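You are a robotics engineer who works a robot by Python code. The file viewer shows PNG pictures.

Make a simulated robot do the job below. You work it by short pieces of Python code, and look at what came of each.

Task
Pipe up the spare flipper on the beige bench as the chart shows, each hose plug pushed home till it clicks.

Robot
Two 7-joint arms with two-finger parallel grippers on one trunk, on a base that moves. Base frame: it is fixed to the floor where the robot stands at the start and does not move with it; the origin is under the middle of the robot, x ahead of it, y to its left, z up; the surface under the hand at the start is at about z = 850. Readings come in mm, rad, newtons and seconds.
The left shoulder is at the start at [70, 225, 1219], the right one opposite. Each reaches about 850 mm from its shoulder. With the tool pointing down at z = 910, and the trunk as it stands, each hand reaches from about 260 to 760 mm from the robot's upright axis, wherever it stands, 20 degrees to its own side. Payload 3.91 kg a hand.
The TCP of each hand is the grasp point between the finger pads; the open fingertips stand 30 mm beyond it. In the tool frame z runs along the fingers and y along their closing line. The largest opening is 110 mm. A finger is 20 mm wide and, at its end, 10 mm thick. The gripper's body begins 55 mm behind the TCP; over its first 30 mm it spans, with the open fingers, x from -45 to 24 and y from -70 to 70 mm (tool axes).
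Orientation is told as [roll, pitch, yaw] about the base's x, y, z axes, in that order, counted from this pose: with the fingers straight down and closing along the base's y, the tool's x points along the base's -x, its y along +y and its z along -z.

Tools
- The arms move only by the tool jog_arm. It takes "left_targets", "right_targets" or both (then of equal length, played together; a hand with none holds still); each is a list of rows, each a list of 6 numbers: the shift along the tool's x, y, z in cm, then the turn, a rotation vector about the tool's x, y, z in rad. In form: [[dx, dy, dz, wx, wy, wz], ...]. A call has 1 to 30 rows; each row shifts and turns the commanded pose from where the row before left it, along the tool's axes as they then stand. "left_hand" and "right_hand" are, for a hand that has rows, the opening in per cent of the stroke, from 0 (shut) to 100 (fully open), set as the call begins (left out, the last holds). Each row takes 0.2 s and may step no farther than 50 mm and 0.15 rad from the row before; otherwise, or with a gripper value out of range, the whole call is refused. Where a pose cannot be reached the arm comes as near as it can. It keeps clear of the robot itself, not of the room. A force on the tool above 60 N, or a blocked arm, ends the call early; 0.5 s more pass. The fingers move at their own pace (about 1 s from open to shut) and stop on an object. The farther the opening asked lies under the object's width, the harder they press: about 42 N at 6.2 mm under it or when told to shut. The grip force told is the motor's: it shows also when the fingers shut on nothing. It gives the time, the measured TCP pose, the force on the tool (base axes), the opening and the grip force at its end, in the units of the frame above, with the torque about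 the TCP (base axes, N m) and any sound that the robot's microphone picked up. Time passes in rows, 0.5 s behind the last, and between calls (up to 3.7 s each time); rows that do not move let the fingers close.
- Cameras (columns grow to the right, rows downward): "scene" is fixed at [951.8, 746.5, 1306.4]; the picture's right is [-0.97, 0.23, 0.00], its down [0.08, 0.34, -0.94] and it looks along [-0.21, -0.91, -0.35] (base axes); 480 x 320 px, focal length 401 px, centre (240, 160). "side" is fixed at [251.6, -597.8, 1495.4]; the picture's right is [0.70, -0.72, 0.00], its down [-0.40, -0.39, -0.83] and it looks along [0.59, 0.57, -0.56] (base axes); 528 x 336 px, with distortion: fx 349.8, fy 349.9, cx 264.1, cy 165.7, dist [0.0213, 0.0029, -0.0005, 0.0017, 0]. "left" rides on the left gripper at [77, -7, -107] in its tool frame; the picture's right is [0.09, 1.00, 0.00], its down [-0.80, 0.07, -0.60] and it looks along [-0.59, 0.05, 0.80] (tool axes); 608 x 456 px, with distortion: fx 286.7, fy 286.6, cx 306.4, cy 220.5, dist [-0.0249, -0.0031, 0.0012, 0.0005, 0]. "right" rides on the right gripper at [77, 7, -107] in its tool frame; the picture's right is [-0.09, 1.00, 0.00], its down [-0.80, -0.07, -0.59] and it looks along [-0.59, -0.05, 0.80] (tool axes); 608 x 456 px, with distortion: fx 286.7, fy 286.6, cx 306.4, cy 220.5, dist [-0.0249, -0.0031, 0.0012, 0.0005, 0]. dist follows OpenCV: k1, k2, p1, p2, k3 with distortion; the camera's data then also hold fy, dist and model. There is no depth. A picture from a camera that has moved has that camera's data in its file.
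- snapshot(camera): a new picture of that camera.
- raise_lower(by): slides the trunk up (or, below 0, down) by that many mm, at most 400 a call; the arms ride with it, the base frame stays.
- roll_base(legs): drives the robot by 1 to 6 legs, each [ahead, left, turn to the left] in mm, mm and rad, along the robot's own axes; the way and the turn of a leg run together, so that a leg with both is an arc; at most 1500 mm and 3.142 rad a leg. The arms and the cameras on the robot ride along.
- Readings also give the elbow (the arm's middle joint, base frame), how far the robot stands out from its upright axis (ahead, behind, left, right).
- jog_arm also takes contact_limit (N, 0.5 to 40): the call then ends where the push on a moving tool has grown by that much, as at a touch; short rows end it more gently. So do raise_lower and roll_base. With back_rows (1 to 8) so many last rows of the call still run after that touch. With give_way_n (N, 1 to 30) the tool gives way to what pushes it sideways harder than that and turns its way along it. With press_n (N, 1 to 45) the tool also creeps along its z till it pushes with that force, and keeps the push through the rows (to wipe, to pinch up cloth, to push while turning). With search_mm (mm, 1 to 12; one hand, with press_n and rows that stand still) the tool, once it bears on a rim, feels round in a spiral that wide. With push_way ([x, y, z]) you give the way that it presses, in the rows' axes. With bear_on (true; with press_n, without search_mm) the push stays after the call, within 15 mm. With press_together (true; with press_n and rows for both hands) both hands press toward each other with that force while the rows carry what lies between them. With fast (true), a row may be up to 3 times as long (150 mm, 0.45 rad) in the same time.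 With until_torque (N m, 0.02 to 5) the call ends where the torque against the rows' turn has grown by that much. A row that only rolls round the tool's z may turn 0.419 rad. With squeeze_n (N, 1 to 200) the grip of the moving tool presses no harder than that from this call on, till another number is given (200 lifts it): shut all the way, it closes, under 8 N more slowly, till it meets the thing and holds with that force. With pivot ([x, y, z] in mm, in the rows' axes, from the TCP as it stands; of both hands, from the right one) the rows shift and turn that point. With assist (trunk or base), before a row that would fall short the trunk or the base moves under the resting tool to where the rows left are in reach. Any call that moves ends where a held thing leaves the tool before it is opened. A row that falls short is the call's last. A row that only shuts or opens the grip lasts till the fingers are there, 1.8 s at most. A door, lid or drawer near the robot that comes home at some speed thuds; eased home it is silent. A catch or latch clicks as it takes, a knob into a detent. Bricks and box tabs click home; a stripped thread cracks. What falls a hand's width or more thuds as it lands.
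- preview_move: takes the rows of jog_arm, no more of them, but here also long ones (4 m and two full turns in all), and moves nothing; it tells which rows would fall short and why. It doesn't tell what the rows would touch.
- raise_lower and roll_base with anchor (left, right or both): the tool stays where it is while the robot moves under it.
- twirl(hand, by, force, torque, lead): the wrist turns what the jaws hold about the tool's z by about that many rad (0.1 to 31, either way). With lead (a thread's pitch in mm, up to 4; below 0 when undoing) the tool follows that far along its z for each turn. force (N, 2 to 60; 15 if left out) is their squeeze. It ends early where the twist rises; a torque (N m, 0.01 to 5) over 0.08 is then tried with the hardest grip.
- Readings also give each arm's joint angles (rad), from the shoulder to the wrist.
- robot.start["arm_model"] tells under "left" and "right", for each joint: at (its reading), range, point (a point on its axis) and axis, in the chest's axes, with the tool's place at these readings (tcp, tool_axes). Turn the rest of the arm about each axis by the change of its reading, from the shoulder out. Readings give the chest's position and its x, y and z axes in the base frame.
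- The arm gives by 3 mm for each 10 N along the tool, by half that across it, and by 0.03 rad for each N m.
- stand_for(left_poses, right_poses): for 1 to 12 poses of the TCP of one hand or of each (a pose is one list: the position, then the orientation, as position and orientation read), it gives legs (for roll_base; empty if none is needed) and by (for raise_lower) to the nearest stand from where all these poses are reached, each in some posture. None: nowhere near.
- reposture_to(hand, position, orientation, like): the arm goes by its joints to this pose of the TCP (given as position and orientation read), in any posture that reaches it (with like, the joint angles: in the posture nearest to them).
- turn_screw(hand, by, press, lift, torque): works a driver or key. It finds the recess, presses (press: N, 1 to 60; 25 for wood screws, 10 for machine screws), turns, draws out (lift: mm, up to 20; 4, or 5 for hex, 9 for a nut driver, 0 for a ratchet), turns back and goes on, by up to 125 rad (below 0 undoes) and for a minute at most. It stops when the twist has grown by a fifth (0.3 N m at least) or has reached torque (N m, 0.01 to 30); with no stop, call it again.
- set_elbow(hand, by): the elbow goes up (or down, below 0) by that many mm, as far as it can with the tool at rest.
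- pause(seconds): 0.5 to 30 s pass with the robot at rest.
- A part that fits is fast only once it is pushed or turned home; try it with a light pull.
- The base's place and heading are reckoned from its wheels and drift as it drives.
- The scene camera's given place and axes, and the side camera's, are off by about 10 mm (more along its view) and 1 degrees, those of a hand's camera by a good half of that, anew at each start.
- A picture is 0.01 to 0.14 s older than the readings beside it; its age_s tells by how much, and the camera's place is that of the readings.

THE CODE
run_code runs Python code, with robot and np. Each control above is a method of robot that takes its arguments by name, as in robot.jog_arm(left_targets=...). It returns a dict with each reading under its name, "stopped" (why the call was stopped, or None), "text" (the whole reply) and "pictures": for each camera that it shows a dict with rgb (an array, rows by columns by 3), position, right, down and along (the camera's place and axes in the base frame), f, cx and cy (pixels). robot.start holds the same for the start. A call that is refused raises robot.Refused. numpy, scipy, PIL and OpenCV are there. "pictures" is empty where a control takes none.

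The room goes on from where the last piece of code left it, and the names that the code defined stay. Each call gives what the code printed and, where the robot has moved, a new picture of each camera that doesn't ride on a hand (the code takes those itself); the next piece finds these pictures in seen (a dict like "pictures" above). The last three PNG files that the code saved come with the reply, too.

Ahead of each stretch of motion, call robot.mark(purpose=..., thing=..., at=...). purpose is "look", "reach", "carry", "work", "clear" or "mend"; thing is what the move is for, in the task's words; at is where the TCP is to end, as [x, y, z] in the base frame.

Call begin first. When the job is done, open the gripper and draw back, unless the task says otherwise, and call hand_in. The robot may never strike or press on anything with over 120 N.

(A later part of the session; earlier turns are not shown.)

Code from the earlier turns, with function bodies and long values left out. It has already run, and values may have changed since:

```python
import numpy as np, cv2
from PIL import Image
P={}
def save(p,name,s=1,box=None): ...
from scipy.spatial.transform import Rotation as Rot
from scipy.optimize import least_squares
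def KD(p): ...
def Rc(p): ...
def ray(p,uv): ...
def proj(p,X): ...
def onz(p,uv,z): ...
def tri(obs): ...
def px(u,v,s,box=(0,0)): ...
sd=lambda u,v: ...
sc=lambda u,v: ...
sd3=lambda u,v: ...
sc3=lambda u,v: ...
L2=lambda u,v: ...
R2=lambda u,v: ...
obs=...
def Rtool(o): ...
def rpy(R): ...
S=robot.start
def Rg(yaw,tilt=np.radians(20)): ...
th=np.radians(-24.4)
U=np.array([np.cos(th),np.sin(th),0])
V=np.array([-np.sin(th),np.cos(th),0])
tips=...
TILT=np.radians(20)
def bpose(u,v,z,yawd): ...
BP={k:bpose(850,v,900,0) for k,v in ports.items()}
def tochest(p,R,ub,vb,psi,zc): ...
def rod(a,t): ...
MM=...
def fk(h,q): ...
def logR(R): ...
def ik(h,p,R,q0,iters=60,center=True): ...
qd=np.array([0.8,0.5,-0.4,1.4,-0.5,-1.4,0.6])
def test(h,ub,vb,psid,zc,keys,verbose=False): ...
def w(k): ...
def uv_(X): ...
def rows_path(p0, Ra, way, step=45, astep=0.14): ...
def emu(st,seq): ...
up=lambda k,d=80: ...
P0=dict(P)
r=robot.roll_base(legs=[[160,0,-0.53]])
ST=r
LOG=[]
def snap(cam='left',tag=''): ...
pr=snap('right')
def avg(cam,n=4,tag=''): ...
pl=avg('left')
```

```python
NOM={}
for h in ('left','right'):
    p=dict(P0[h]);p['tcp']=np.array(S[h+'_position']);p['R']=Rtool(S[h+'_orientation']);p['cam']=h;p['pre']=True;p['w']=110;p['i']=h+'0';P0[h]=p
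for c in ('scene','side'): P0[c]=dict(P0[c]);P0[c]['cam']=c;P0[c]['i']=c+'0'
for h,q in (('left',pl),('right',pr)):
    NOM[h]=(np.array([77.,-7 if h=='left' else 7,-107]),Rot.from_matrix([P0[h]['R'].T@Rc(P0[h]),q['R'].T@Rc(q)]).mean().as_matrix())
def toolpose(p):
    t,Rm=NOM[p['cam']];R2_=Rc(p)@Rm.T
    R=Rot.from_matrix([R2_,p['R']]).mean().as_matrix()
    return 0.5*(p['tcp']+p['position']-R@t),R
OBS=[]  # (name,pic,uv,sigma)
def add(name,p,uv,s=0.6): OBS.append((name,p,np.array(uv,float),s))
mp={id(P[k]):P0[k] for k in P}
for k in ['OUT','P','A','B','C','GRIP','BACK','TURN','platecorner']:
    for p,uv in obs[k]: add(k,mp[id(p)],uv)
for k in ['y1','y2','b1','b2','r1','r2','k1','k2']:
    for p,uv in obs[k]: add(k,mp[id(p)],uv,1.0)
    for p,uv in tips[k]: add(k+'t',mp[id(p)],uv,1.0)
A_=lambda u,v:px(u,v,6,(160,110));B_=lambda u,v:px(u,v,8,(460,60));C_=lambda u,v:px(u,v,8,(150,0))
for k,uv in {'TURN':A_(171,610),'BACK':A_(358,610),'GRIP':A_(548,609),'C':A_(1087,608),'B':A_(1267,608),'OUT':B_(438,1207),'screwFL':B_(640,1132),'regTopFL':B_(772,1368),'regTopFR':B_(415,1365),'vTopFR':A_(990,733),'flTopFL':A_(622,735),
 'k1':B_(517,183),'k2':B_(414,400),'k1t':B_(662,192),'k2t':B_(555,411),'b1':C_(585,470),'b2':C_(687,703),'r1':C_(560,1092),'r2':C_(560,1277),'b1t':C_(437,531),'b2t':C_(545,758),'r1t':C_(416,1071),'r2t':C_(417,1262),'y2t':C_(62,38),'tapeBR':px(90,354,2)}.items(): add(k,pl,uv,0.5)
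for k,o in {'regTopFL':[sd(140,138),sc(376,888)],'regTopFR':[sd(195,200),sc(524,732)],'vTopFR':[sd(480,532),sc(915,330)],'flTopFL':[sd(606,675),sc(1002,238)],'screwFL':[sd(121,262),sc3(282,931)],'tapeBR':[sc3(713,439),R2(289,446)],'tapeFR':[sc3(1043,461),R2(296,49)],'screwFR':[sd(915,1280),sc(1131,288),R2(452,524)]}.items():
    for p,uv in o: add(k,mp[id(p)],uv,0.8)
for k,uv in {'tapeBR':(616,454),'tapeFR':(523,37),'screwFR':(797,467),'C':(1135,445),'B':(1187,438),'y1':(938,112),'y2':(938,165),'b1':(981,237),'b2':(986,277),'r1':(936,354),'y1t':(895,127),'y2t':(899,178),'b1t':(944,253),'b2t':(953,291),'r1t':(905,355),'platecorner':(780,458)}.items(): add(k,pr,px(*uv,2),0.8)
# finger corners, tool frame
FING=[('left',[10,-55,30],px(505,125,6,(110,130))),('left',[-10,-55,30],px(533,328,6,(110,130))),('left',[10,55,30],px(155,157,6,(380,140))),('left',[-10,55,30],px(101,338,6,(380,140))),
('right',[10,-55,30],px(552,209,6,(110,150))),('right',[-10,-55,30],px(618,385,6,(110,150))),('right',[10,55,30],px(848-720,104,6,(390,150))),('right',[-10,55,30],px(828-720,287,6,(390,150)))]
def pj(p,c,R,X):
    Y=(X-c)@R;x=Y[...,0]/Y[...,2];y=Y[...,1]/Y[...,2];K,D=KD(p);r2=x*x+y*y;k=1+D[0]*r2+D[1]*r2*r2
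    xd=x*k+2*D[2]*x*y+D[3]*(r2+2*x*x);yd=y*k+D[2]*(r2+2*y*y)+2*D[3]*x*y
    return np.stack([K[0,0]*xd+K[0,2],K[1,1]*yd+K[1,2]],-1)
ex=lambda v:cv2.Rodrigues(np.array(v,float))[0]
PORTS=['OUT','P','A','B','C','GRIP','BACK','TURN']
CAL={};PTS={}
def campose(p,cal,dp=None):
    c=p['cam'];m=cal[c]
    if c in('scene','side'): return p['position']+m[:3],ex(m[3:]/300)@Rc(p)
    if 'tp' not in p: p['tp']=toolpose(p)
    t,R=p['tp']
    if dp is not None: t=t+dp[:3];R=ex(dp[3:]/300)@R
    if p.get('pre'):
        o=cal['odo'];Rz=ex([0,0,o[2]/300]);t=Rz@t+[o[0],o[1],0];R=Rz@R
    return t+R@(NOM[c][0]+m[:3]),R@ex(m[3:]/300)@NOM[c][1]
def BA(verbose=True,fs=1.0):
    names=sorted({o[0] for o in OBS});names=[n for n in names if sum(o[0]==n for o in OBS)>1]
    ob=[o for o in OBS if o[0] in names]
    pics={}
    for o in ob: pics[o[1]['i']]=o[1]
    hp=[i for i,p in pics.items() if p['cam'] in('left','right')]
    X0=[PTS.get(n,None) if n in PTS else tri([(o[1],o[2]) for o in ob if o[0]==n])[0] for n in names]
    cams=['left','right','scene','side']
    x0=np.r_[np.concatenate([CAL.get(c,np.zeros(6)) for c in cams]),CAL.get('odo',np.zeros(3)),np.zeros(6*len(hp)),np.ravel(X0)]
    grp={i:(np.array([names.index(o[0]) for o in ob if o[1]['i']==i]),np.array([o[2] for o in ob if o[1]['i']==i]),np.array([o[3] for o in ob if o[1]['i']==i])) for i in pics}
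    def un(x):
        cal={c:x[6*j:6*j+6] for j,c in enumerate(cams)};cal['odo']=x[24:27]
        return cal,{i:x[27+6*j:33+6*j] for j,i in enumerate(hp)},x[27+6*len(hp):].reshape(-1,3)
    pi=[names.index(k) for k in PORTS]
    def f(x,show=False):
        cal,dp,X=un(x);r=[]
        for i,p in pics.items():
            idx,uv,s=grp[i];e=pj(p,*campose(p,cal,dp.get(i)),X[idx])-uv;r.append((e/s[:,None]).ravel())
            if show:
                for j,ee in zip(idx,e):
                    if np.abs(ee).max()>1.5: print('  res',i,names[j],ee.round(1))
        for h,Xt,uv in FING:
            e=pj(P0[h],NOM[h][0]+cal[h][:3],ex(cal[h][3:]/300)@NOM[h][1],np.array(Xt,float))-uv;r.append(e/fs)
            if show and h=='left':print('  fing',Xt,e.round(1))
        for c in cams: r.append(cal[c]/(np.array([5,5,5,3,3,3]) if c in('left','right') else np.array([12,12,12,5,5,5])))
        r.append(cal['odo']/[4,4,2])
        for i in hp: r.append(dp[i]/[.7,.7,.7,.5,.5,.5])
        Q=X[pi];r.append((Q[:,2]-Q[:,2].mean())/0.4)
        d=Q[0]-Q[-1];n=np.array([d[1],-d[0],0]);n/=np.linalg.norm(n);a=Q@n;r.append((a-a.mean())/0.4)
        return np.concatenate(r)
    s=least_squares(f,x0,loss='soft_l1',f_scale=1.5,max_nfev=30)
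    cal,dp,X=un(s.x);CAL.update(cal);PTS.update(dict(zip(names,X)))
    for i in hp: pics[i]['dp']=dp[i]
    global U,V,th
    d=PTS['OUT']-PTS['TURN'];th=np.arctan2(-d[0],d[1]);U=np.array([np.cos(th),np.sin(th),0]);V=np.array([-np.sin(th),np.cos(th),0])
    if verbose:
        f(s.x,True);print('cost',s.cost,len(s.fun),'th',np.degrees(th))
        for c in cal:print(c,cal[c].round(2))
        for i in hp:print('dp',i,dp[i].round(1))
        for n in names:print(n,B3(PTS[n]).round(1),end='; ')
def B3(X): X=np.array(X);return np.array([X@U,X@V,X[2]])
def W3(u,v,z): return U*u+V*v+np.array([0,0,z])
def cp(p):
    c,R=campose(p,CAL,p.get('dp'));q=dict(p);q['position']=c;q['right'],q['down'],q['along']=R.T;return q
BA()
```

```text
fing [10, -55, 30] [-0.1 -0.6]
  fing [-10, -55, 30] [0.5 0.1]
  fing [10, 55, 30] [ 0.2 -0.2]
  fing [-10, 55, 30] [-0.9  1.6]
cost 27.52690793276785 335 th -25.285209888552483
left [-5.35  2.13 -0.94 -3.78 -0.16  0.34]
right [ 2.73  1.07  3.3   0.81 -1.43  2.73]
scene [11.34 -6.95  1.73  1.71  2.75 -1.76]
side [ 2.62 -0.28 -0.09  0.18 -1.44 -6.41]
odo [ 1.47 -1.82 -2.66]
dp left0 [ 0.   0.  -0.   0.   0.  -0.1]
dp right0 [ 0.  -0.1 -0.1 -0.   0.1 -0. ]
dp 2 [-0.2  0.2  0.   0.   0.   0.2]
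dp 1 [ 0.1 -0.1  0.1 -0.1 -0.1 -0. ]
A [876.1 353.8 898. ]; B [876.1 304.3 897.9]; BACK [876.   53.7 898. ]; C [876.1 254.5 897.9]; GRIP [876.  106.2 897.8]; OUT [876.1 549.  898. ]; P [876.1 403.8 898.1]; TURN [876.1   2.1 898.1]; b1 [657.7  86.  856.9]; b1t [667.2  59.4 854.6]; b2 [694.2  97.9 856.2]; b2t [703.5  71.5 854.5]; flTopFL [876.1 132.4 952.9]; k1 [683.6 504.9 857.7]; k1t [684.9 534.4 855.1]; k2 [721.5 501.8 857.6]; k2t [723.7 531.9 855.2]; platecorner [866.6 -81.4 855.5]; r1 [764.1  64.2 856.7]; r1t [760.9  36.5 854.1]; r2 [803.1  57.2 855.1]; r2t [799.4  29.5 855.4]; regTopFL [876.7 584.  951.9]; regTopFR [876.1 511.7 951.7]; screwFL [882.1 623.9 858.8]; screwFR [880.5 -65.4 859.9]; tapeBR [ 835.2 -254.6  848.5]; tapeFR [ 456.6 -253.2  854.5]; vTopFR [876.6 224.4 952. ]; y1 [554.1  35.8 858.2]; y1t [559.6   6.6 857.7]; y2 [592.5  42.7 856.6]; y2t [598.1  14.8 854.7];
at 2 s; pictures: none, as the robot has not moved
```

```python
def chest(st):
    A=np.array(st['chest axes']);return np.array(st['chest position']),A
cpos,CA=chest(ST)
print(CA)
t_,R_,Ps,As=fk('left',ST['left_joint angles'])
print(CA.T@t_+cpos,CA@t_+cpos,ST['left_position'])
def Rb(yawd,tilt=None): return Rg(th+np.radians(yawd),TILT if tilt is None else tilt)
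ZG=25.5
d=B3(PTS['k2t']-PTS['k2']);yaw=np.degrees(np.arctan2(d[1],d[0]));print(yaw)
Rk=Rb(yaw);pg=PTS['k2']-ZG*Rk[:,2];ppre=pg+[0,0,85]
q0=np.array(ST['left_joint angles'])
q1,ep,mg,el=ik('left',CA@(ppre-cpos),CA@Rk,[0.342,0.456,0.186,1.428,0.082,-1.78,1.213],100);print(q1,ep,mg,el)
for s in np.linspace(0,1,11):
    t_,R_,Ps,As=fk('left',q0+(q1-q0)*s);print(round(s,1),B3(CA.T@t_+cpos).round(0),B3(CA.T@R_[:,2]).round(2),B3(CA.T@Ps[3]+cpos).round(0))
```

```text
[[ 0.866 -0.5   -0.004]
 [ 0.5    0.866  0.   ]
 [ 0.003 -0.002  1.   ]]
[ 691.506 -115.637 1183.336] [ 489.484  378.838 1186.432] [696.5, -119.3, 1180.2]
85.86971829733767
[ 0.453  0.484  0.175  1.528  0.043 -1.966  1.176] 2.713907877981104e-07 [1.605 0.886 2.391 0.985 1.423 0.041 1.826] [ 199.663  367.814 -227.797]
0.0 [ 675.  191. 1183.] [ 0.  0. -1.] [ 430.  360. 1433.]
0.1 [ 717.  110. 1157.] [ 0.19 -0.11 -0.98] [ 468.  355. 1397.]
0.2 [ 747.   24. 1157.] [ 0.36 -0.32 -0.88] [ 498.  351. 1355.]
0.3 [ 773.  -42. 1188.] [ 0.51 -0.53 -0.68] [ 519.  349. 1308.]
0.4 [ 806.  -65. 1235.] [ 0.66 -0.61 -0.44] [ 530.  349. 1258.]
0.5 [ 850.  -31. 1276.] [ 0.82 -0.52 -0.23] [ 532.  350. 1206.]
0.6 [ 895.   56. 1283.] [ 0.95 -0.27 -0.17] [ 523.  354. 1154.]
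0.7 [ 919.  178. 1242.] [ 0.96  0.06 -0.28] [ 504.  359. 1105.]
0.8 [ 900.  308. 1158.] [ 0.79  0.33 -0.52] [ 476.  365. 1060.]
0.9 [ 831.  419. 1057.] [ 0.44  0.45 -0.78] [ 439.  372. 1022.]
1.0 [721. 493. 967.] [ 0.02  0.34 -0.94] [394. 380. 991.]
at 2 s; pictures: none, as the robot has not moved
```

```python
def cur(): return np.array(ST['left_position']),Rtool(ST['left_orientation'])
def prev(way,**k):
    rows=rows_path(*cur(),way,**k);r=robot.preview_move(left_targets=rows);return len(rows),r['text']
ppre=pg+[0,0,60]
for via in [(W3(760,330,980),Rb(-5)),(W3(720,330,980),Rb(-20)),(W3(780,400,980),Rb(0,0.5)),(W3(720,420,960),Rb(0)),(W3(800,250,1000),Rb(0,0.6))]:
    print(B3(via[0]),prev([via,(ppre,Rk)]))
for y in (10,20,30,40,50,60):
    print(y,prev([(W3(740,400,980),Rb(-5)),(ppre,Rb(y))]))
```

```text
[760. 330. 980.] (18, 'left hand would fall short: row 15, 16, 17, 18 (row 15: joint 5, 7 at its end (1 is at the shoulder); short by 11.0 mm and 0.105 rad; another posture of the arm reaches the last pose; with assist the robot looks for a place from which the rows are in reach)')
[720. 330. 980.] (20, 'left hand would fall short: row 17, 18, 19, 20 (row 17: joint 5, 7 at its end (1 is at the shoulder); short by 8.0 mm and 0.087 rad; another posture of the arm reaches the last pose; with assist the robot looks for a place from which the rows are in reach)')
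[780. 400. 980.] (18, 'left hand would fall short: row 16, 17, 18 (row 16: joint 5, 7 at its end (1 is at the shoulder); short by 11.0 mm and 0.14 rad; another posture of the arm reaches the last pose; with assist the robot looks for a place from which the rows are in reach)')
[720. 420. 960.] (19, 'left hand would fall short: row 17, 18, 19 (row 17: joint 5, 7 at its end (1 is at the shoulder); short by 6.0 mm and 0.14 rad; another posture of the arm reaches the last pose; with assist the robot looks for a place from which the rows are in reach)')
[ 800.  250. 1000.] (16, 'left hand would fall short: row 12, 13, 14, 15, 16 (row 12: joint 5, 7 at its end (1 is at the shoulder); short by 14.0 mm and 0.087 rad; another posture of the arm reaches the last pose; with assist the robot looks for a place from which the rows are in reach)')
10 (10, 'every row is in reach')
20 (11, 'every row is in reach')
30 (12, 'every row is in reach')
40 (13, 'every row is in reach')
50 (14, 'every row is in reach')
60 (16, 'every row is in reach')
at 2 s; pictures: scene, side
```

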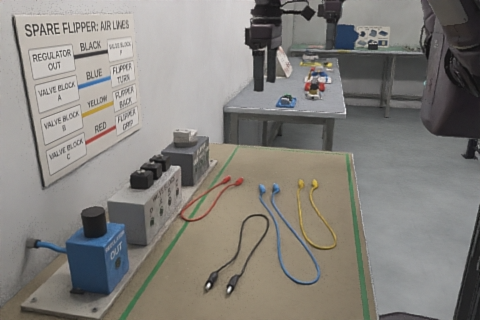

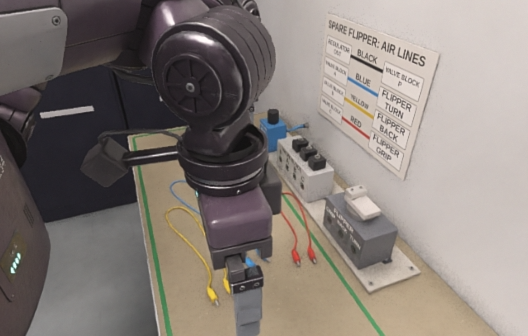

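```python
CMD=[np.array(ST['left_position']),Rtool(ST['left_orientation'])]
def show(r):
    print('t',r['t'],'stopped:',r['stopped'],'| tcp',B3(r['left_position']).round(1),'rpy',np.degrees(np.array(r['left_orientation'])-[0,0,th]).round(1),'F',B3(r['left_contact_force']).round(1),'T',B3(r['left_ft_torque']).round(2),'w',r['left_width'],'gf',r['left_gripper_force'])
    print('  q',r['left_joint angles'],'elbow',B3(r['left_elbow']).round(0),'chest z',r['chest position'][2])
    known=('left_','right_','t:','trunk travel','robot x','stands out','chest ')
    for l in r['text'].split('\n'):
        if not l.startswith(known): print('  >>',l)
def do(rows,**k):
    global ST
    r=robot.jog_arm(left_targets=rows,**k);ST=r;show(r)
    for x in rows:
        CMD[0]=CMD[0]+CMD[1]@np.array(x[:3])*10;CMD[1]=CMD[1]@ex(x[3:])
    if r['stopped']: CMD[0],CMD[1]=cur()
    return r
def go(way,step=45,astep=0.14,**k): return do(rows_path(CMD[0],CMD[1],way,step,astep),**k)
via=(W3(750,404,985),Rb(0))
robot.mark(purpose='reach',thing='black hose plug',at=list(map(float,pg)))
print(prev([via]))
r=go([via],step=35,left_hand=29)
p1=avg('left');save(p1,'l.png',2)
q=cp(p1)
for k in PORTS: print(k,proj(q,PTS[k])[0]*2+.5)
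```

```text
(7, 'every row is in reach')
t 5.3 stopped: None | tcp [749.6 406.2 984.2] rpy [  0.1 -20.1  -0.4] F [-0.  -0.7  0.1] T [ 0.02  0.02 -0.01] w 31.9 gf 0.0
  q [2.049, 1.185, -2.152, 1.613, -1.115, 0.002, 2.063] elbow [ 392.  511. 1269.] chest z 1221.5
  >> left joints allow a turn about the tool's z of: [5.061, -0.873]
OUT [870.29  439.074]
P [585.29  422.099]
A [483.022 415.814]
B [380.464 409.833]
C [276.402 403.69 ]
GRIP [-29.405 386.514]
BACK [-130.946  381.384]
TURN [-223.172  376.914]
at 5 s; pictures: scene, side, l.png
```

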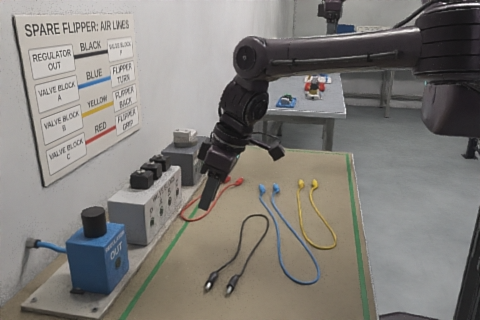

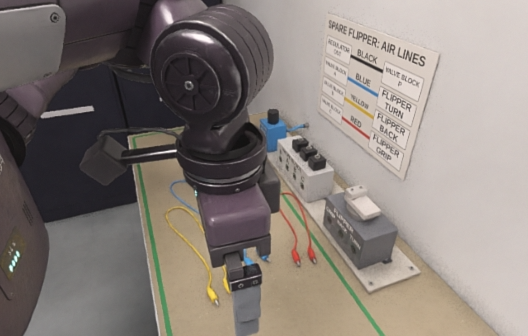

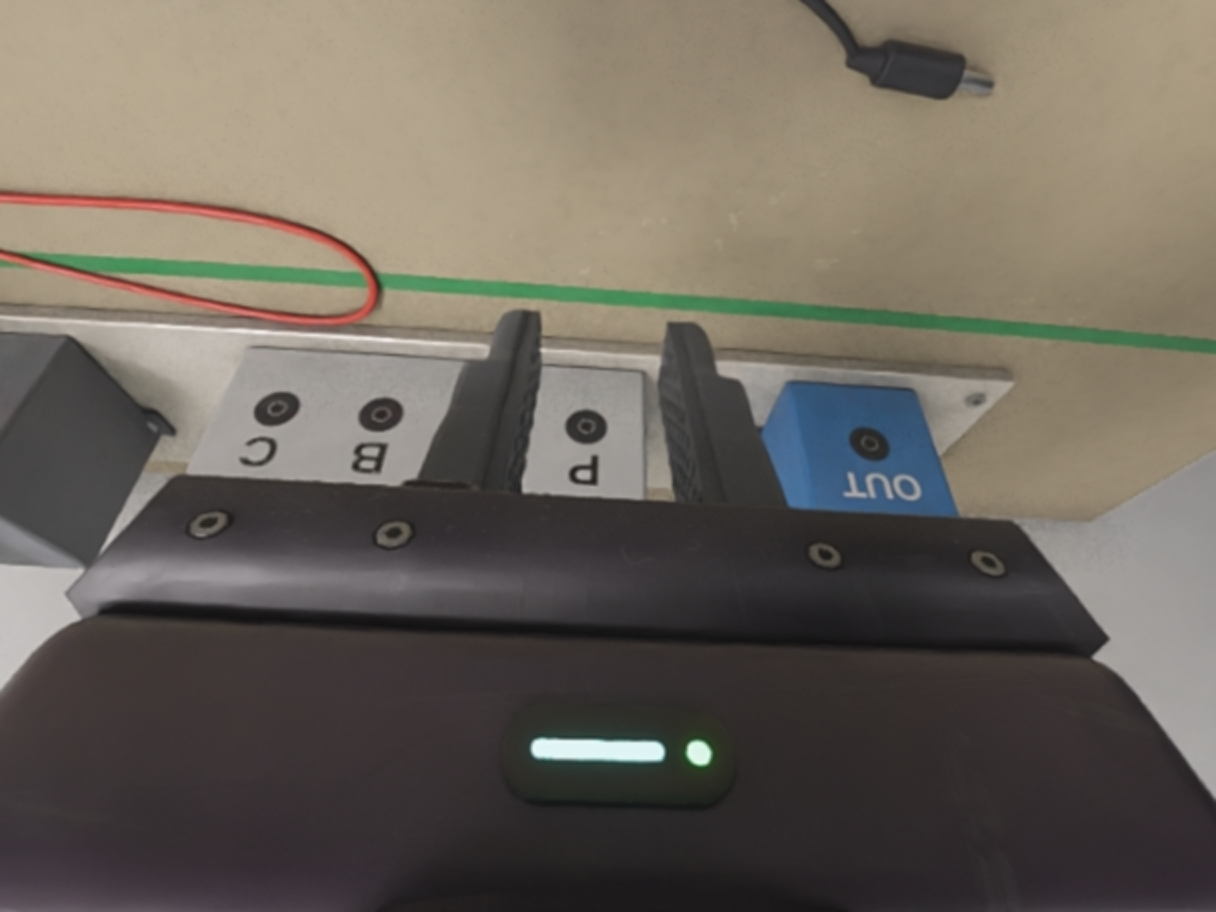

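```python
def blob(p,uv,rad,s=6):
    x0,y0=int(round(uv[0]-rad*1.5)),int(round(uv[1]-rad*1.5));n=int(rad*3)+1
    g=p['rgb'][y0:y0+n,x0:x0+n].astype(np.float32).max(2);g=cv2.resize(g,None,fx=s,fy=s,interpolation=cv2.INTER_CUBIC)
    lo=np.percentile(g,8);hi=np.percentile(g,75);m=(g<(lo+hi)/2).astype(np.uint8)
    cs,_=cv2.findContours(m,cv2.RETR_EXTERNAL,cv2.CHAIN_APPROX_NONE)
    c0=(np.array(uv)-[x0,y0]+.5)*s
    c=max(cs,key=lambda c:cv2.pointPolygonTest(cv2.convexHull(c),(float(c0[0]),float(c0[1])),True))
    e=cv2.fitEllipse(c);return np.array(px(*e[0],s,(x0,y0))),np.array(e[1])/s
for k in ['OUT','P','B','C']:
    uv=proj(q,PTS[k])[0]+[0,2];c,ax=blob(p1,uv,10);print(k,c*2+.5,ax,ax[1]*((PTS[k]-q['position'])@q['along'])/286.7);add(k,p1,c,0.3)
add('screwFL',p1,px(977,399,2),0.5)
save(p1,'a.png',8,box=(400,0,520,70));save(p1,'b.png',8,box=(230,140,380,260))
cpos,CA=chest(ST)
q1,ep,mg,el=ik('left',CA@(via[0]-cpos),CA@via[1],qd,100);print(q1,ep,mg,B3(CA.T@el+cpos))
```

```text
OUT [869.13  443.394] [15.034 21.197] 21.50186202892542
P [585.86  426.468] [16.92  20.565] 20.255815708522164
B [380.618 414.317] [16.385 22.404] 21.626418557125156
C [276.499 408.474] [15.731 23.567] 22.50935639202174
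[ 0.488  0.129  0.402  1.708  0.118 -1.877 -0.453] 0.00022369488756220814 [1.64  0.53  2.163 0.806 1.348 0.13  2.549] [407.946 282.429 968.06 ]
at 5 s; pictures: a.png, b.png
```

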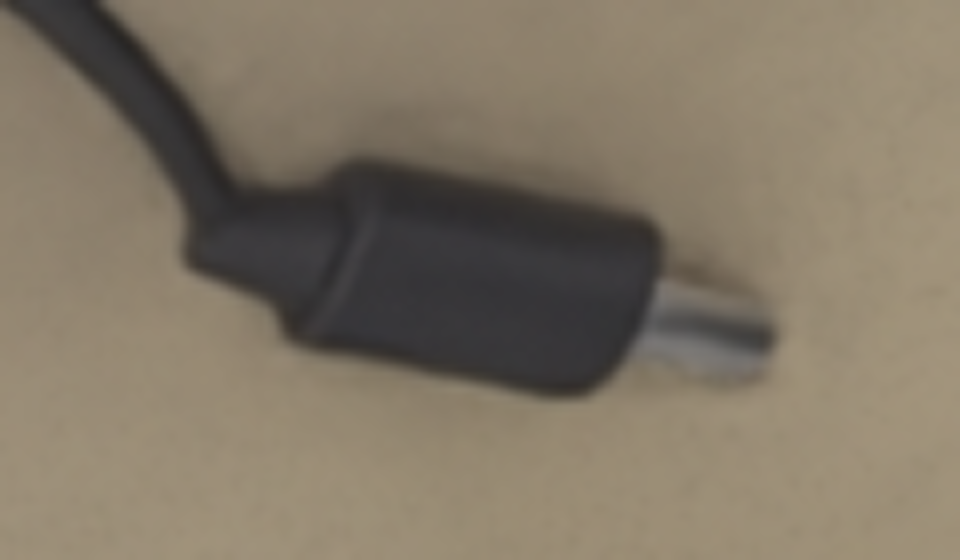

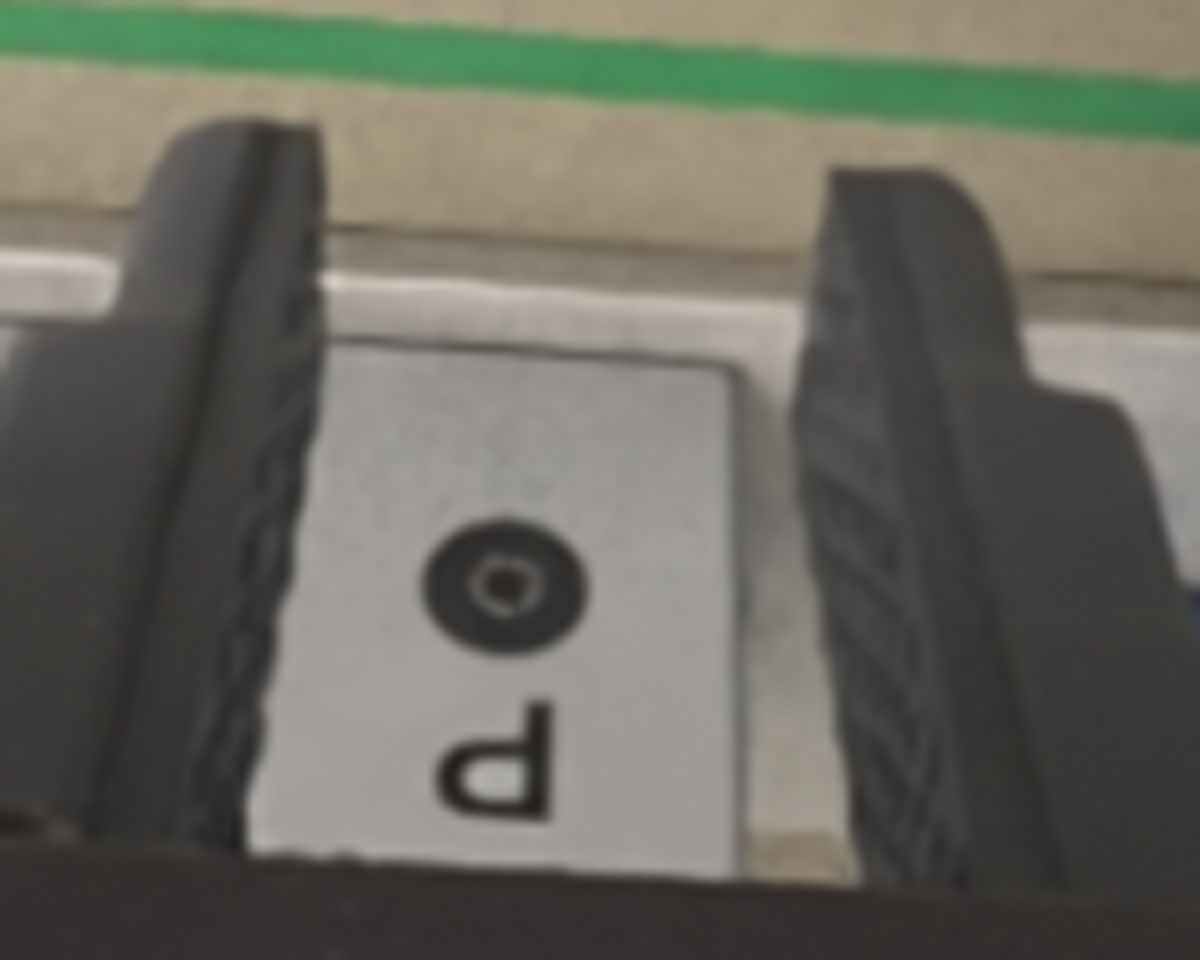

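```python
FING+= [('left',[10,-15.95,30],px(319,124,8,(230,140))),('left',[10,15.95,30],px(831,170,8,(230,140))),('left',[-10,15.95,30],px(791,420,8,(230,140)))]
add('k2',p1,px(482,278,8,(400,0)),0.6);add('k2t',p1,px(765,348,8,(400,0)),0.8)
BA()
print()
robot.mark(purpose='reach',thing='black hose plug',at=list(map(float,pg)))
r=robot.set_elbow(hand='left',by=-250);ST=r;show(r)
Rk=Rb(86);pg=PTS['k2']-ZG*Rk[:,2];ppre=pg+[0,0,50]
print(prev([(ppre,Rk),(pg,Rk)]))
```

```text
fing [10, -55, 30] [-0.1 -0.5]
  fing [-10, -55, 30] [0.5 0.1]
  fing [10, 55, 30] [ 0.4 -0.3]
  fing [-10, 55, 30] [-0.8  1.5]
  fing [10, -15.95, 30] [1.6 0.3]
  fing [10, 15.95, 30] [-0.7 -0.9]
  fing [-10, 15.95, 30] [-0.7  0.7]
cost 34.65918441712828 361 th -25.360171125545037
left [-4.62  1.88 -0.49 -4.21 -1.8   0.36]
right [ 3.23  0.88  3.59  0.4  -2.59  2.7 ]
scene [11.   -6.86  1.87  1.08  1.08 -1.99]
side [ 1.59  0.89 -0.99 -0.19 -2.76 -6.53]
odo [ 1.74 -2.29 -2.75]
dp left0 [ 0.  -0.   0.1 -0.1 -0.  -0.1]
dp right0 [ 0.  -0.1 -0.1 -0.   0.1 -0. ]
dp 2 [-0.1  0.2  0.4  0.1 -0.   0.1]
dp 1 [ 0.2 -0.1  0.1 -0.  -0.2 -0.1]
dp 3 [-0.2 -0.1 -0.4  0.   0.1  0. ]
A [877.  355.2 899.9]; B [877.  305.7 899.9]; BACK [876.9  55.4 899.9]; C [877.  256.  899.9]; GRIP [877.  107.7 899.8]; OUT [877.  549.9 899.9]; P [877.  405.3 900. ]; TURN [877.    3.8 900. ]; b1 [659.2  87.5 857.6]; b1t [668.7  60.9 855.3]; b2 [695.6  99.4 857.1]; b2t [705.   73.  855.4]; flTopFL [876.7 133.8 954.7]; k1 [684.7 506.1 858.6]; k1t [686.  535.7 856. ]; k2 [722.3 505.  857.8]; k2t [725.1 532.5 856.6]; platecorner [867.9 -79.7 857.1]; r1 [765.5  65.8 857.8]; r1t [762.3  38.  855.2]; r2 [804.5  58.8 856.5]; r2t [800.8  31.1 856.7]; regTopFL [877.1 585.3 953.9]; regTopFR [876.6 512.9 953.6]; screwFL [882.8 625.5 861. ]; screwFR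 [881.8 -63.7 861.6]; tapeBR [ 837.  -252.9  849.3]; tapeFR [ 458.4 -252.2  853.5]; vTopFR [877.2 225.7 953.8]; y1 [555.6  37.2 858.2]; y1t [561.1   7.8 858.1]; y2 [594.   44.2 856.8]; y2t [599.7  16.2 854.9]; 
t 7.5 stopped: None | tcp [748.9 406.  983.8] rpy [ -0.1 -20.1  -0.3] F [-0.2 -0.1  0.3] T [-0.02  0.02 -0.02] w 31.9 gf 0.1
  q [1.134, 1.173, -0.932, 1.532, -1.457, -0.3, 1.892] elbow [ 394.  507. 1172.] chest z 1219.2
  >> left hand out of reach, approached as far as the arm can: row 1
(13, 'left hand would fall short: row 9, 10, 11 (row 9: joint 5, 7 at its end (1 is at the shoulder); short by 8.0 mm and 0.14 rad; another posture of the arm reaches the last pose; with assist the robot looks for a place from which the rows are in reach)')
at 8 s; pictures: scene, side
```

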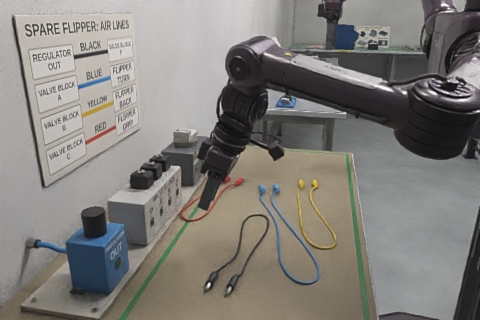

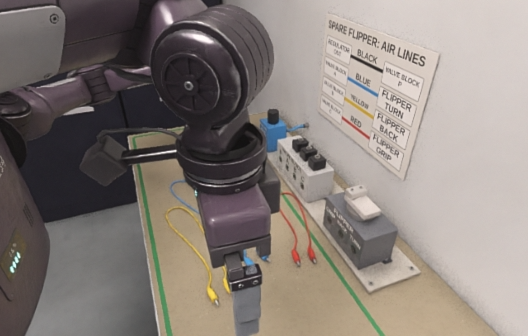

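```python
def manifold(p,R,q0,zc=0,n=70):
    p=CA@(p-cpos-[0,0,zc]);R=CA@R
    q,ep,mg,el=ik('left',p,R,q0,80,False);out=[]
    rg=MM['left']['rg']
    for sgn in (1,-1):
        qq=q.copy();nprev=None;lst=[]
        for i in range(n):
            t,Rr,Ps,As=fk('left',qq);Jm=np.vstack([np.cross(As,t-Ps).T/300,As.T]);nn=np.linalg.svd(Jm)[2][-1]
            if nprev is None: nn=nn*np.sign(nn[0])*sgn
            elif nn@nprev<0: nn=-nn
            nprev=nn;qq,ep,mg,el=ik('left',p,R,qq+0.08*nn,5,False);lst.append((qq,mg.min(),mg.argmin()+1,el[2]+cpos[2]+zc,ep))
        out=lst[::-1] if sgn==1 else out+lst
    return out
qn=np.array(ST['left_joint angles'])
for zc in (0,50,90):
  for nm,(p,R) in {'pre':(ppre,Rk),'grasp':(pg,Rk),'k1pre':(ppre-38*U,Rk),'pre45':(ppre,Rb(45))}.items():
    m=manifold(p,R,qn+[0,0,0,0,0,0,0.8],zc,50)
    print(zc,nm,' '.join(f"{x[3]:.0f}:{x[1]:.2f}j{x[2]}" for x in m[::6] if x[4]<1))
```

```text
0 pre 1366:-1.36j7 1373:-1.14j7 1364:-0.92j7 1341:-0.73j7 1309:-0.58j7 1273:-0.46j7 1239:-0.38j7 1208:-0.32j7 1177:-0.28j7 1140:-0.33j5 1112:-0.48j5 1098:-0.69j5 1106:-0.96j5 1127:-1.22j5 1158:-1.42j5 1192:-1.27j5 1212:-1.06j5
0 grasp 1327:-1.46j7 1338:-1.23j7 1334:-1.01j7 1316:-0.80j7 1287:-0.62j7 1254:-0.49j7 1221:-0.38j7 1190:-0.30j7 1159:-0.24j7 1123:-0.17j5 1092:-0.27j5 1069:-0.40j5 1065:-0.61j5 1087:-0.87j5 1122:-1.05j5 1154:-0.99j5 1165:-0.87j5
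0 k1pre 1388:-1.29j7 1392:-1.09j7 1378:-0.89j7 1348:-0.72j7 1308:-0.59j7 1270:-0.51j7 1237:-0.45j7 1208:-0.41j7 1178:-0.38j7 1140:-0.37j5 1105:-0.54j5 1081:-0.79j5 1075:-1.10j5 1078:-1.42j5 1075:-1.74j5 1063:-2.06j5 1046:-2.37j5
0 pre45 1389:-1.04j3 1392:-0.83j3 1374:-0.62j3 1340:-0.36j3 1299:-0.05j3 1263:0.27j7 1234:0.23j5 1209:0.15j5 1183:0.07j5 1148:-0.03j5 1111:-0.15j5 1071:-0.31j5 1047:-0.52j5 1050:-0.82j5 1064:-1.13j5 1076:-1.43j5 1078:-1.73j5
50 pre 1377:-1.46j7 1388:-1.23j7 1384:-1.01j7 1366:-0.80j7 1337:-0.62j7 1304:-0.49j7 1271:-0.38j7 1240:-0.30j7 1209:-0.24j7 1173:-0.17j5 1142:-0.27j5 1119:-0.40j5 1115:-0.61j5 1137:-0.87j5 1172:-1.05j5 1204:-0.99j5 1215:-0.87j5
50 grasp 1331:-1.57j7 1347:-1.33j7 1348:-1.09j7 1334:-0.87j7 1310:-0.67j7 1281:-0.51j7 1251:-0.38j7 1221:-0.28j7 1191:-0.18j7 1156:-0.07j7 1125:-0.05j5 1095:-0.06j5 1067:0.05j5 1045:0.33j5 1031:0.37j6 1024:0.36j6 1021:0.36j6
50 k1pre 1397:-1.40j7 1408:-1.18j7 1400:-0.98j7 1376:-0.79j7 1341:-0.64j7 1305:-0.53j7 1272:-0.45j7 1242:-0.39j7 1213:-0.34j7 1175:-0.29j7 1139:-0.35j5 1109:-0.55j5 1100:-0.83j5 1109:-1.13j5 1118:-1.43j5 1118:-1.74j5 1106:-2.04j5
50 pre45 1397:-1.08j3 1409:-0.87j3 1400:-0.64j3 1373:-0.39j3 1336:-0.08j3 1301:0.25j7 1271:0.34j7 1245:0.29j5 1220:0.21j5 1185:0.12j5 1147:0.03j5 1106:-0.07j5 1070:-0.15j5 1046:-0.14j5 1028:0.14j5 1016:0.39j6 1007:0.39j6
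90 pre 1381:-1.55j7 1395:-1.31j7 1395:-1.08j7 1381:-0.86j7 1356:-0.66j7 1326:-0.51j7 1295:-0.38j7 1265:-0.28j7 1235:-0.19j7 1199:-0.09j7 1168:-0.10j5 1139:-0.13j5 1112:-0.06j5 1089:0.21j5 1074:0.33j6 1065:0.33j6 1062:0.33j6
90 grasp 1332:-1.66j7 1350:-1.41j7 1354:-1.17j7 1345:-0.93j7 1325:-0.71j7 1299:-0.53j7 1271:-0.38j7 1244:-0.25j7 1216:-0.12j7 1183:0.02j7 1153:0.13j5 1123:0.20j5 1096:0.39j5 1076:0.50j6 1065:0.47j6 1059:0.46j6 1057:0.47j6
90 k1pre 1400:-1.49j7 1416:-1.27j7 1414:-1.05j7 1395:-0.85j7 1365:-0.67j7 1331:-0.54j7 1299:-0.44j7 1269:-0.37j7 1240:-0.30j7 1202:-0.22j7 1167:-0.18j5 1133:-0.31j5 1113:-0.50j5 1122:-0.79j5 1140:-1.07j5 1158:-1.34j5 1170:-1.60j5
90 pre45 1398:-1.13j3 1416:-0.90j3 1414:-0.67j3 1394:-0.41j3 1363:-0.11j3 1329:0.23j7 1300:0.34j7 1273:0.39j5 1247:0.32j5 1212:0.24j5 1175:0.17j5 1134:0.12j5 1097:0.13j5 1070:0.30j5 1053:0.53j6 1044:0.51j6 1039:0.50j6
at 8 s; pictures: none, as the robot has not moved
```

```python
cpos,CA=chest(ST)
q0=np.array(ST['left_joint angles'])
t_,R_,Ps,As=fk('left',q0);off=cur()[0]-(CA.T@t_+cpos);print(off)
for lift in (45,):
  ppre=pg+[0,0,lift]
  for seed,cen in (([0.342,0.456,0.186,1.428,0.082,-1.78,1.213],True),([0.384,0.459,0.295,1.4,-0.832,-1.7,2.007],False)):
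    q1,ep,mg,el=ik('left',CA@(ppre-cpos),CA@Rk,seed,100,cen);print(q1,ep,mg)
    for s in np.linspace(0,1,11):
        t_,R_,Ps,As=fk('left',q0+(q1-q0)*s);print(round(s,1),B3(CA.T@t_+cpos).round(0),B3(CA.T@R_[:,2]).round(2),B3(CA.T@Ps[3]+cpos).round(0),B3(CA.T@(t_+R_@[77,0,-107])+cpos).round(0))
```

```text
[ 2.452 -1.583 -2.133]
[ 0.403  0.467  0.171  1.488  0.059 -1.879  1.188] 0.00021042214721687122 [1.554 0.869 2.395 1.025 1.407 0.129 1.814]
0.0 [746. 406. 986.] [ 0.35 -0.   -0.94] [ 395.  510. 1174.] [ 637.  407. 1060.]
0.1 [ 798.  386. 1006.] [ 0.53  0.02 -0.85] [ 407.  499. 1158.] [ 676.  386. 1056.]
0.2 [ 838.  374. 1029.] [ 0.67  0.06 -0.74] [ 416.  488. 1141.] [ 710.  366. 1058.]
0.3 [ 867.  372. 1053.] [ 0.76  0.13 -0.64] [ 422.  476. 1122.] [ 737.  352. 1062.]
0.4 [ 883.  381. 1070.] [ 0.79  0.22 -0.56] [ 425.  464. 1101.] [ 757.  344. 1067.]
0.5 [ 886.  402. 1077.] [ 0.78  0.34 -0.53] [ 426.  451. 1081.] [ 768.  344. 1069.]
0.6 [ 876.  429. 1070.] [ 0.7   0.44 -0.55] [ 423.  437. 1060.] [ 772.  349. 1066.]
0.7 [ 854.  457. 1049.] [ 0.58  0.52 -0.63] [ 417.  423. 1039.] [ 767.  358. 1057.]
0.8 [ 819.  481. 1014.] [ 0.42  0.54 -0.73] [ 409.  408. 1019.] [ 755.  369. 1042.]
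0.9 [774. 495. 972.] [ 0.22  0.48 -0.85] [ 397.  393. 1000.] [ 737.  379. 1023.]
1.0 [722. 496. 927.] [ 0.02  0.34 -0.94] [383. 378. 982.] [ 714.  388. 1001.]
[ 0.533  0.316  0.48   1.391 -0.901 -1.948  1.851] 0.002596812300371045 [1.685 0.717 2.085 1.122 0.565 0.059 1.151]
0.0 [746. 406. 986.] [ 0.35 -0.   -0.94] [ 395.  510. 1174.] [ 637.  407. 1060.]
0.1 [ 788.  389. 1011.] [ 0.49  0.03 -0.87] [ 410.  497. 1159.] [ 669.  384. 1067.]
0.2 [ 821.  378. 1037.] [ 0.6   0.07 -0.8 ] [ 423.  483. 1142.] [ 696.  364. 1076.]
0.3 [ 844.  375. 1060.] [ 0.68  0.12 -0.73] [ 433.  468. 1123.] [ 718.  349. 1085.]
0.4 [ 858.  382. 1076.] [ 0.71  0.19 -0.68] [ 440.  452. 1103.] [ 735.  340. 1092.]
0.5 [ 863.  398. 1081.] [ 0.71  0.27 -0.66] [ 444.  435. 1083.] [ 746.  338. 1095.]
0.6 [ 857.  421. 1074.] [ 0.66  0.34 -0.67] [ 444.  417. 1062.] [ 752.  342. 1091.]
0.7 [ 840.  446. 1053.] [ 0.56  0.4  -0.72] [ 442.  398. 1042.] [ 753.  351. 1080.]
0.8 [ 812.  470. 1019.] [ 0.42  0.43 -0.8 ] [ 436.  379. 1022.] [ 747.  363. 1061.]
0.9 [772. 488. 975.] [ 0.24  0.41 -0.88] [ 428.  359. 1003.] [ 734.  376. 1034.]
1.0 [722. 496. 927.] [ 0.02  0.34 -0.94] [416. 339. 985.] [ 714.  388. 1001.]
at 8 s; pictures: none, as the robot has not moved
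```

```python
robot.mark(purpose='reach',thing='black hose plug',at=list(map(float,pg)))
r=robot.reposture_to(hand='left',position=list(map(float,ppre)),orientation=list(map(float,rpy(Rk))),like=[0.43,0.45,0.22,1.47,-0.1,-1.88,1.3]);ST=r;show(r)
CMD[0],CMD[1]=ppre.copy(),Rk.copy()
print(B3(ppre),np.degrees(rpy(Rk)-[0,0,th]))
p2=avg('left');save(p2,'l.png',2)
q=cp(p2)
for k in ['k1','k1t','k2','k2t','OUT','screwFL']: print(k,proj(q,PTS[k])[0]*2+.5)
```

```text
t 10.3 stopped: None | tcp [721.6 495.5 926.2] rpy [  0.2 -19.8  85.8] F [ 0.4 -0.2  0.2] T [-0.03 -0.03  0.01] w 31.9 gf 0.1
  q [0.403, 0.426, 0.255, 1.503, -0.143, -1.887, 1.314] elbow [383. 367. 974.] chest z 1219.2
[721.729 496.257 926.735] [  0. -20.  86.]
k1 [727.591 258.43 ]
k1t [708.346 321.577]
k2 [605.559 250.984]
k2t [597.533 313.966]
OUT [143.124 437.119]
screwFL [272.059 457.173]
at 10 s; pictures: scene, side, l.png
```

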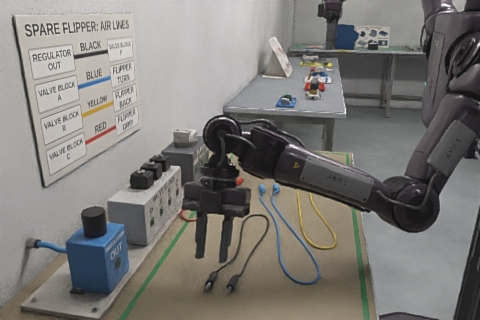

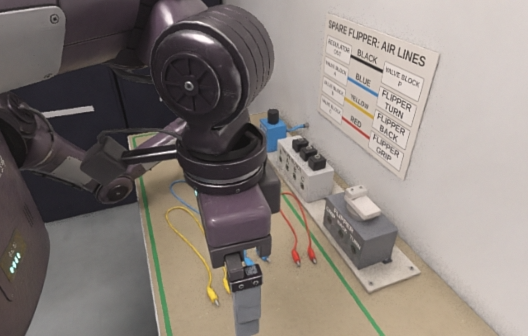

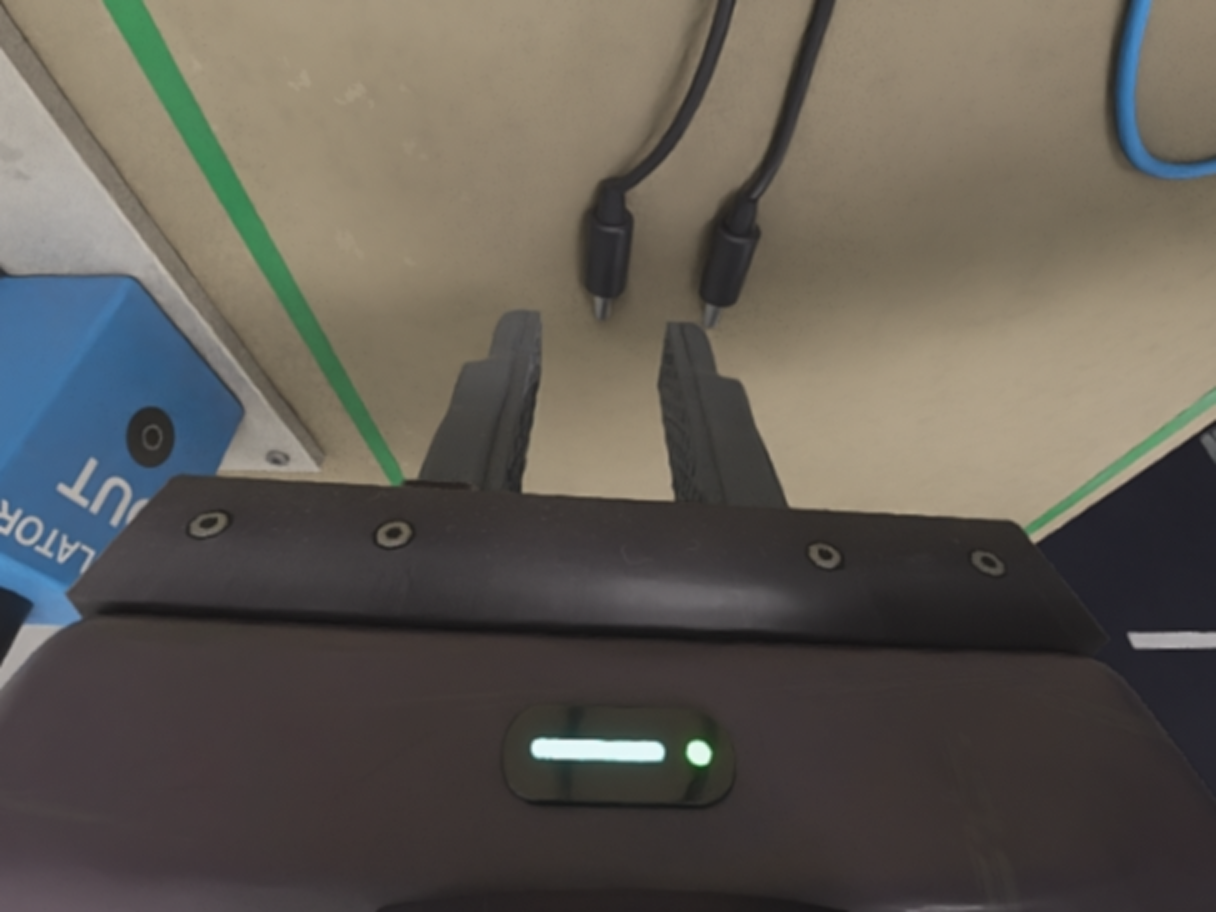

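```python
c,ax=blob(p2,px(151,437,2),15);print(c*2+.5,ax);add('OUT',p2,c,0.3)
add('screwFL',p2,px(277,458,2),0.5)
add('k2',p2,px(609,255,2),0.7);add('k1',p2,px(730,266,2),0.7)
BA()
save(p2,'a.png',10,box=(280,80,390,180))
```

```text
[150.121 436.437] [24.162 30.581]
  fing [10, -55, 30] [ 0.2 -0.4]
  fing [-10, -55, 30] [0.8 0.1]
  fing [10, 55, 30] [-0.1 -0.2]
  fing [-10, 55, 30] [-1.2  1.5]
  fing [10, -15.95, 30] [1.6 0.3]
  fing [10, 15.95, 30] [-0.9 -0.9]
  fing [-10, 15.95, 30] [-0.9  0.8]
cost 37.28266582035603 375 th -25.3747659425612
left [-5.03  1.92 -1.31 -4.15 -0.32  0.27]
right [ 2.88  0.84  3.28  0.31 -1.69  2.7 ]
scene [12.16 -6.25  2.55  1.58  2.22 -2.06]
side [ 2.26  0.28 -0.4   0.38 -1.87 -6.57]
odo [ 2.14 -1.74 -2.76]
dp left0 [ 0.1  0.   0.1 -0.1 -0.1 -0. ]
dp right0 [-0.  -0.1 -0.1 -0.   0.1 -0. ]
dp 2 [ 0.2  0.2  0.5  0.1 -0.1  0. ]
dp 1 [ 0.2 -0.   0.1 -0.  -0.1 -0.1]
dp 3 [-0.3  0.4 -0.8  0.2  0.1  0.1]
dp 4 [-0.2 -0.6  0.1 -0.1 -0.2  0. ]
A [876.  355.9 899.1]; B [876.1 306.3 899.1]; BACK [876.   55.8 899. ]; C [876.1 256.6 899.1]; GRIP [876.  108.2 898.9]; OUT [876.  550.7 899. ]; P [876.1 406.  899.2]; TURN [876.    4.2 899.1]; b1 [657.8  87.8 857.6]; b1t [667.4  61.2 855.3]; b2 [694.3  99.7 856.9]; b2t [703.7  73.3 855.2]; flTopFL [876.  134.3 953.9]; k1 [683.4 507.5 859.1]; k1t [684.6 536.7 856. ]; k2 [721.1 505.9 857.5]; k2t [723.7 533.3 856.5]; platecorner [866.8 -79.3 856.3]; r1 [764.3  66.2 857.5]; r1t [761.   38.4 854.9]; r2 [803.2  59.2 855.9]; r2t [799.6  31.5 856.2]; regTopFL [876.4 586.3 953.2]; regTopFR [875.9 513.9 952.9]; screwFL [881.5 626.4 860.2]; screwFR [880.7 -63.3 860.7]; tapeBR [ 835.7 -252.4  848.9]; tapeFR [ 457.4 -251.6  854.5]; vTopFR [876.5 226.3 953. ]; y1 [554.4  37.4 858.7]; y1t [559.9   8.1 858.5]; y2 [592.7  44.4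 857.2]; y2t [598.3  16.5 855.3];
at 10 s; pictures: a.png
```

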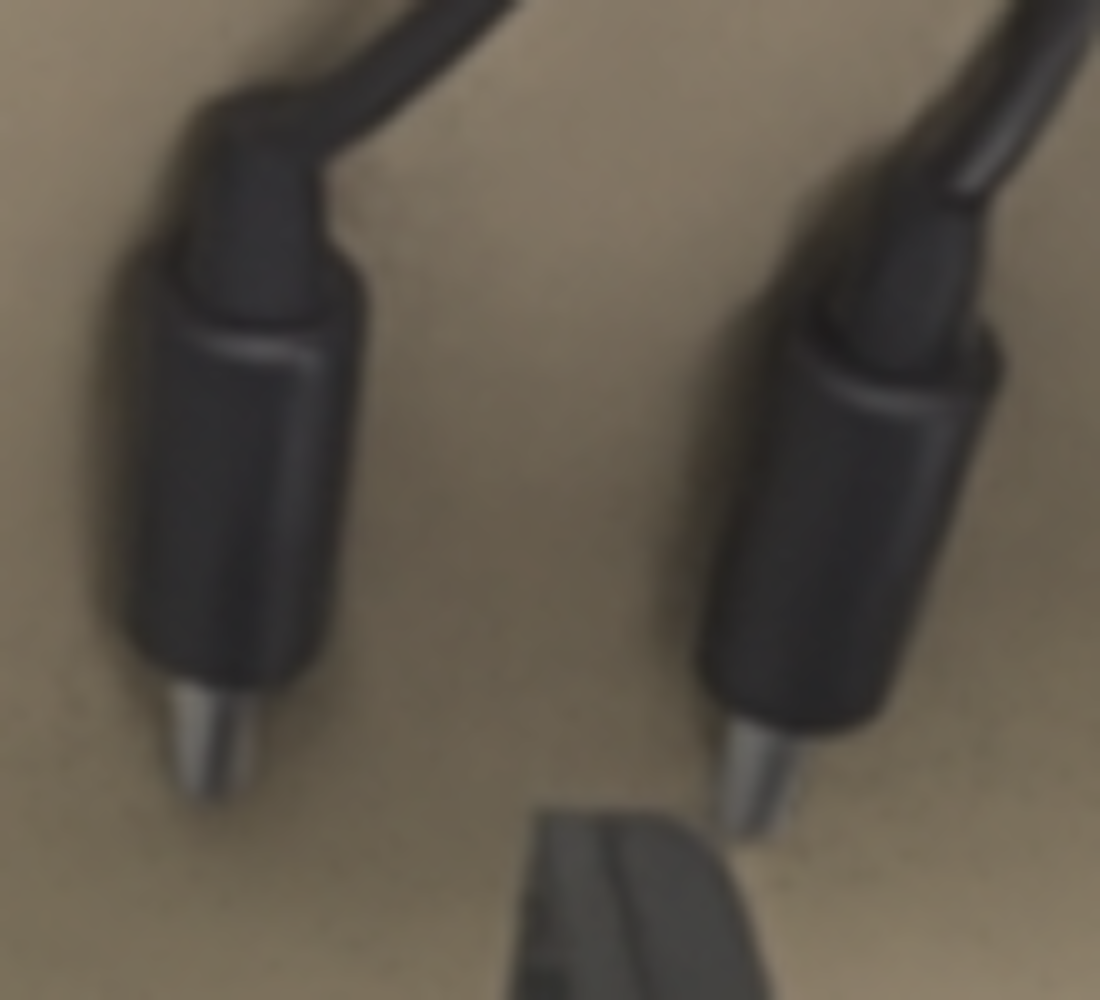

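```python
PM=dict(rb=7.0,Lb=28.0,rp=3.2,Lp=15.0)
def circ(c,a,r,n=40):
    e1=np.cross(a,[0.01,0.02,1.]);e1/=np.linalg.norm(e1);e2=np.cross(a,e1);t=np.linspace(0,2*np.pi,n,endpoint=False)
    return c+r*(np.cos(t)[:,None]*e1+np.sin(t)[:,None]*e2)
def hulls(q,c,a,pm=None):
    pm=pm or PM;h=pm['Lb']/2;out=[]
    for prof in ([(-h,pm['rb']-1),(-h+1,pm['rb']),(h-1,pm['rb']),(h,pm['rb']-1)],[(h,pm['rp']),(h+pm['Lp']-1.5,pm['rp']),(h+pm['Lp'],pm['rp']-1)]):
        X=np.vstack([circ(c+a*s,a,r) for s,r in prof]);uv=pj(q,q['position'],Rc(q),X).astype(np.float32)
        out.append(cv2.convexHull(uv)[:,0])
    return out
def overlay(p,items=(),pts=(),rings=(),ctr=None,half=(50,50),s=8,gain=1.0):
    q=cp(p)
    if ctr is None: ctr=proj(q,items[0][0])[0]
    x0,y0=int(max(0,ctr[0]-half[0])),int(max(0,ctr[1]-half[1]))
    im=cv2.resize(p['rgb'][y0:y0+2*half[1],x0:x0+2*half[0]],None,fx=s,fy=s,interpolation=cv2.INTER_CUBIC)
    if gain!=1: im=(255*(im/255.)**(1/gain)).astype(np.uint8)
    T=lambda uv:np.round(((np.array(uv)-[x0,y0]+.5)*s-.5)*16).astype(np.int32)
    for c,a in items:
        for hh in hulls(q,c,a): cv2.polylines(im,[T(hh)],True,(0,255,0),1,cv2.LINE_AA,4)
        cv2.polylines(im,[T(proj(q,circ(c-a*PM['Lb']/2,a,PM['rb']-.5)))],True,(0,255,255),1,cv2.LINE_AA,4)
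    for c in rings:
        for rr in (10,3.5): cv2.polylines(im,[T(proj(q,circ(c,U,rr)))],True,(255,0,255),1,cv2.LINE_AA,4)
    for X in pts: cv2.circle(im,tuple(map(int,T(proj(q,X)[0]))),48,(255,0,0),1,cv2.LINE_AA,4)
    print('box',(x0,y0),'s',s)
    return im
def ad(yawd,pit=0): return np.cos(np.radians(pit))*(U*np.cos(np.radians(yawd))+V*np.sin(np.radians(yawd)))+np.array([0,0,np.sin(np.radians(pit))])
its=[(PTS['k2'],ad(86)),(PTS['k1'],ad(87))]
Image.fromarray(overlay(p2,its,ctr=(335,130),half=(55,50),s=10,gain=1.5)).save('a.png')
Image.fromarray(overlay(p1,its[:1],half=(55,35),s=10,gain=1.5)).save('b.png')
```

```text
box (280, 80) s 10
box (404, 0) s 10
at 10 s; pictures: a.png, b.png
```

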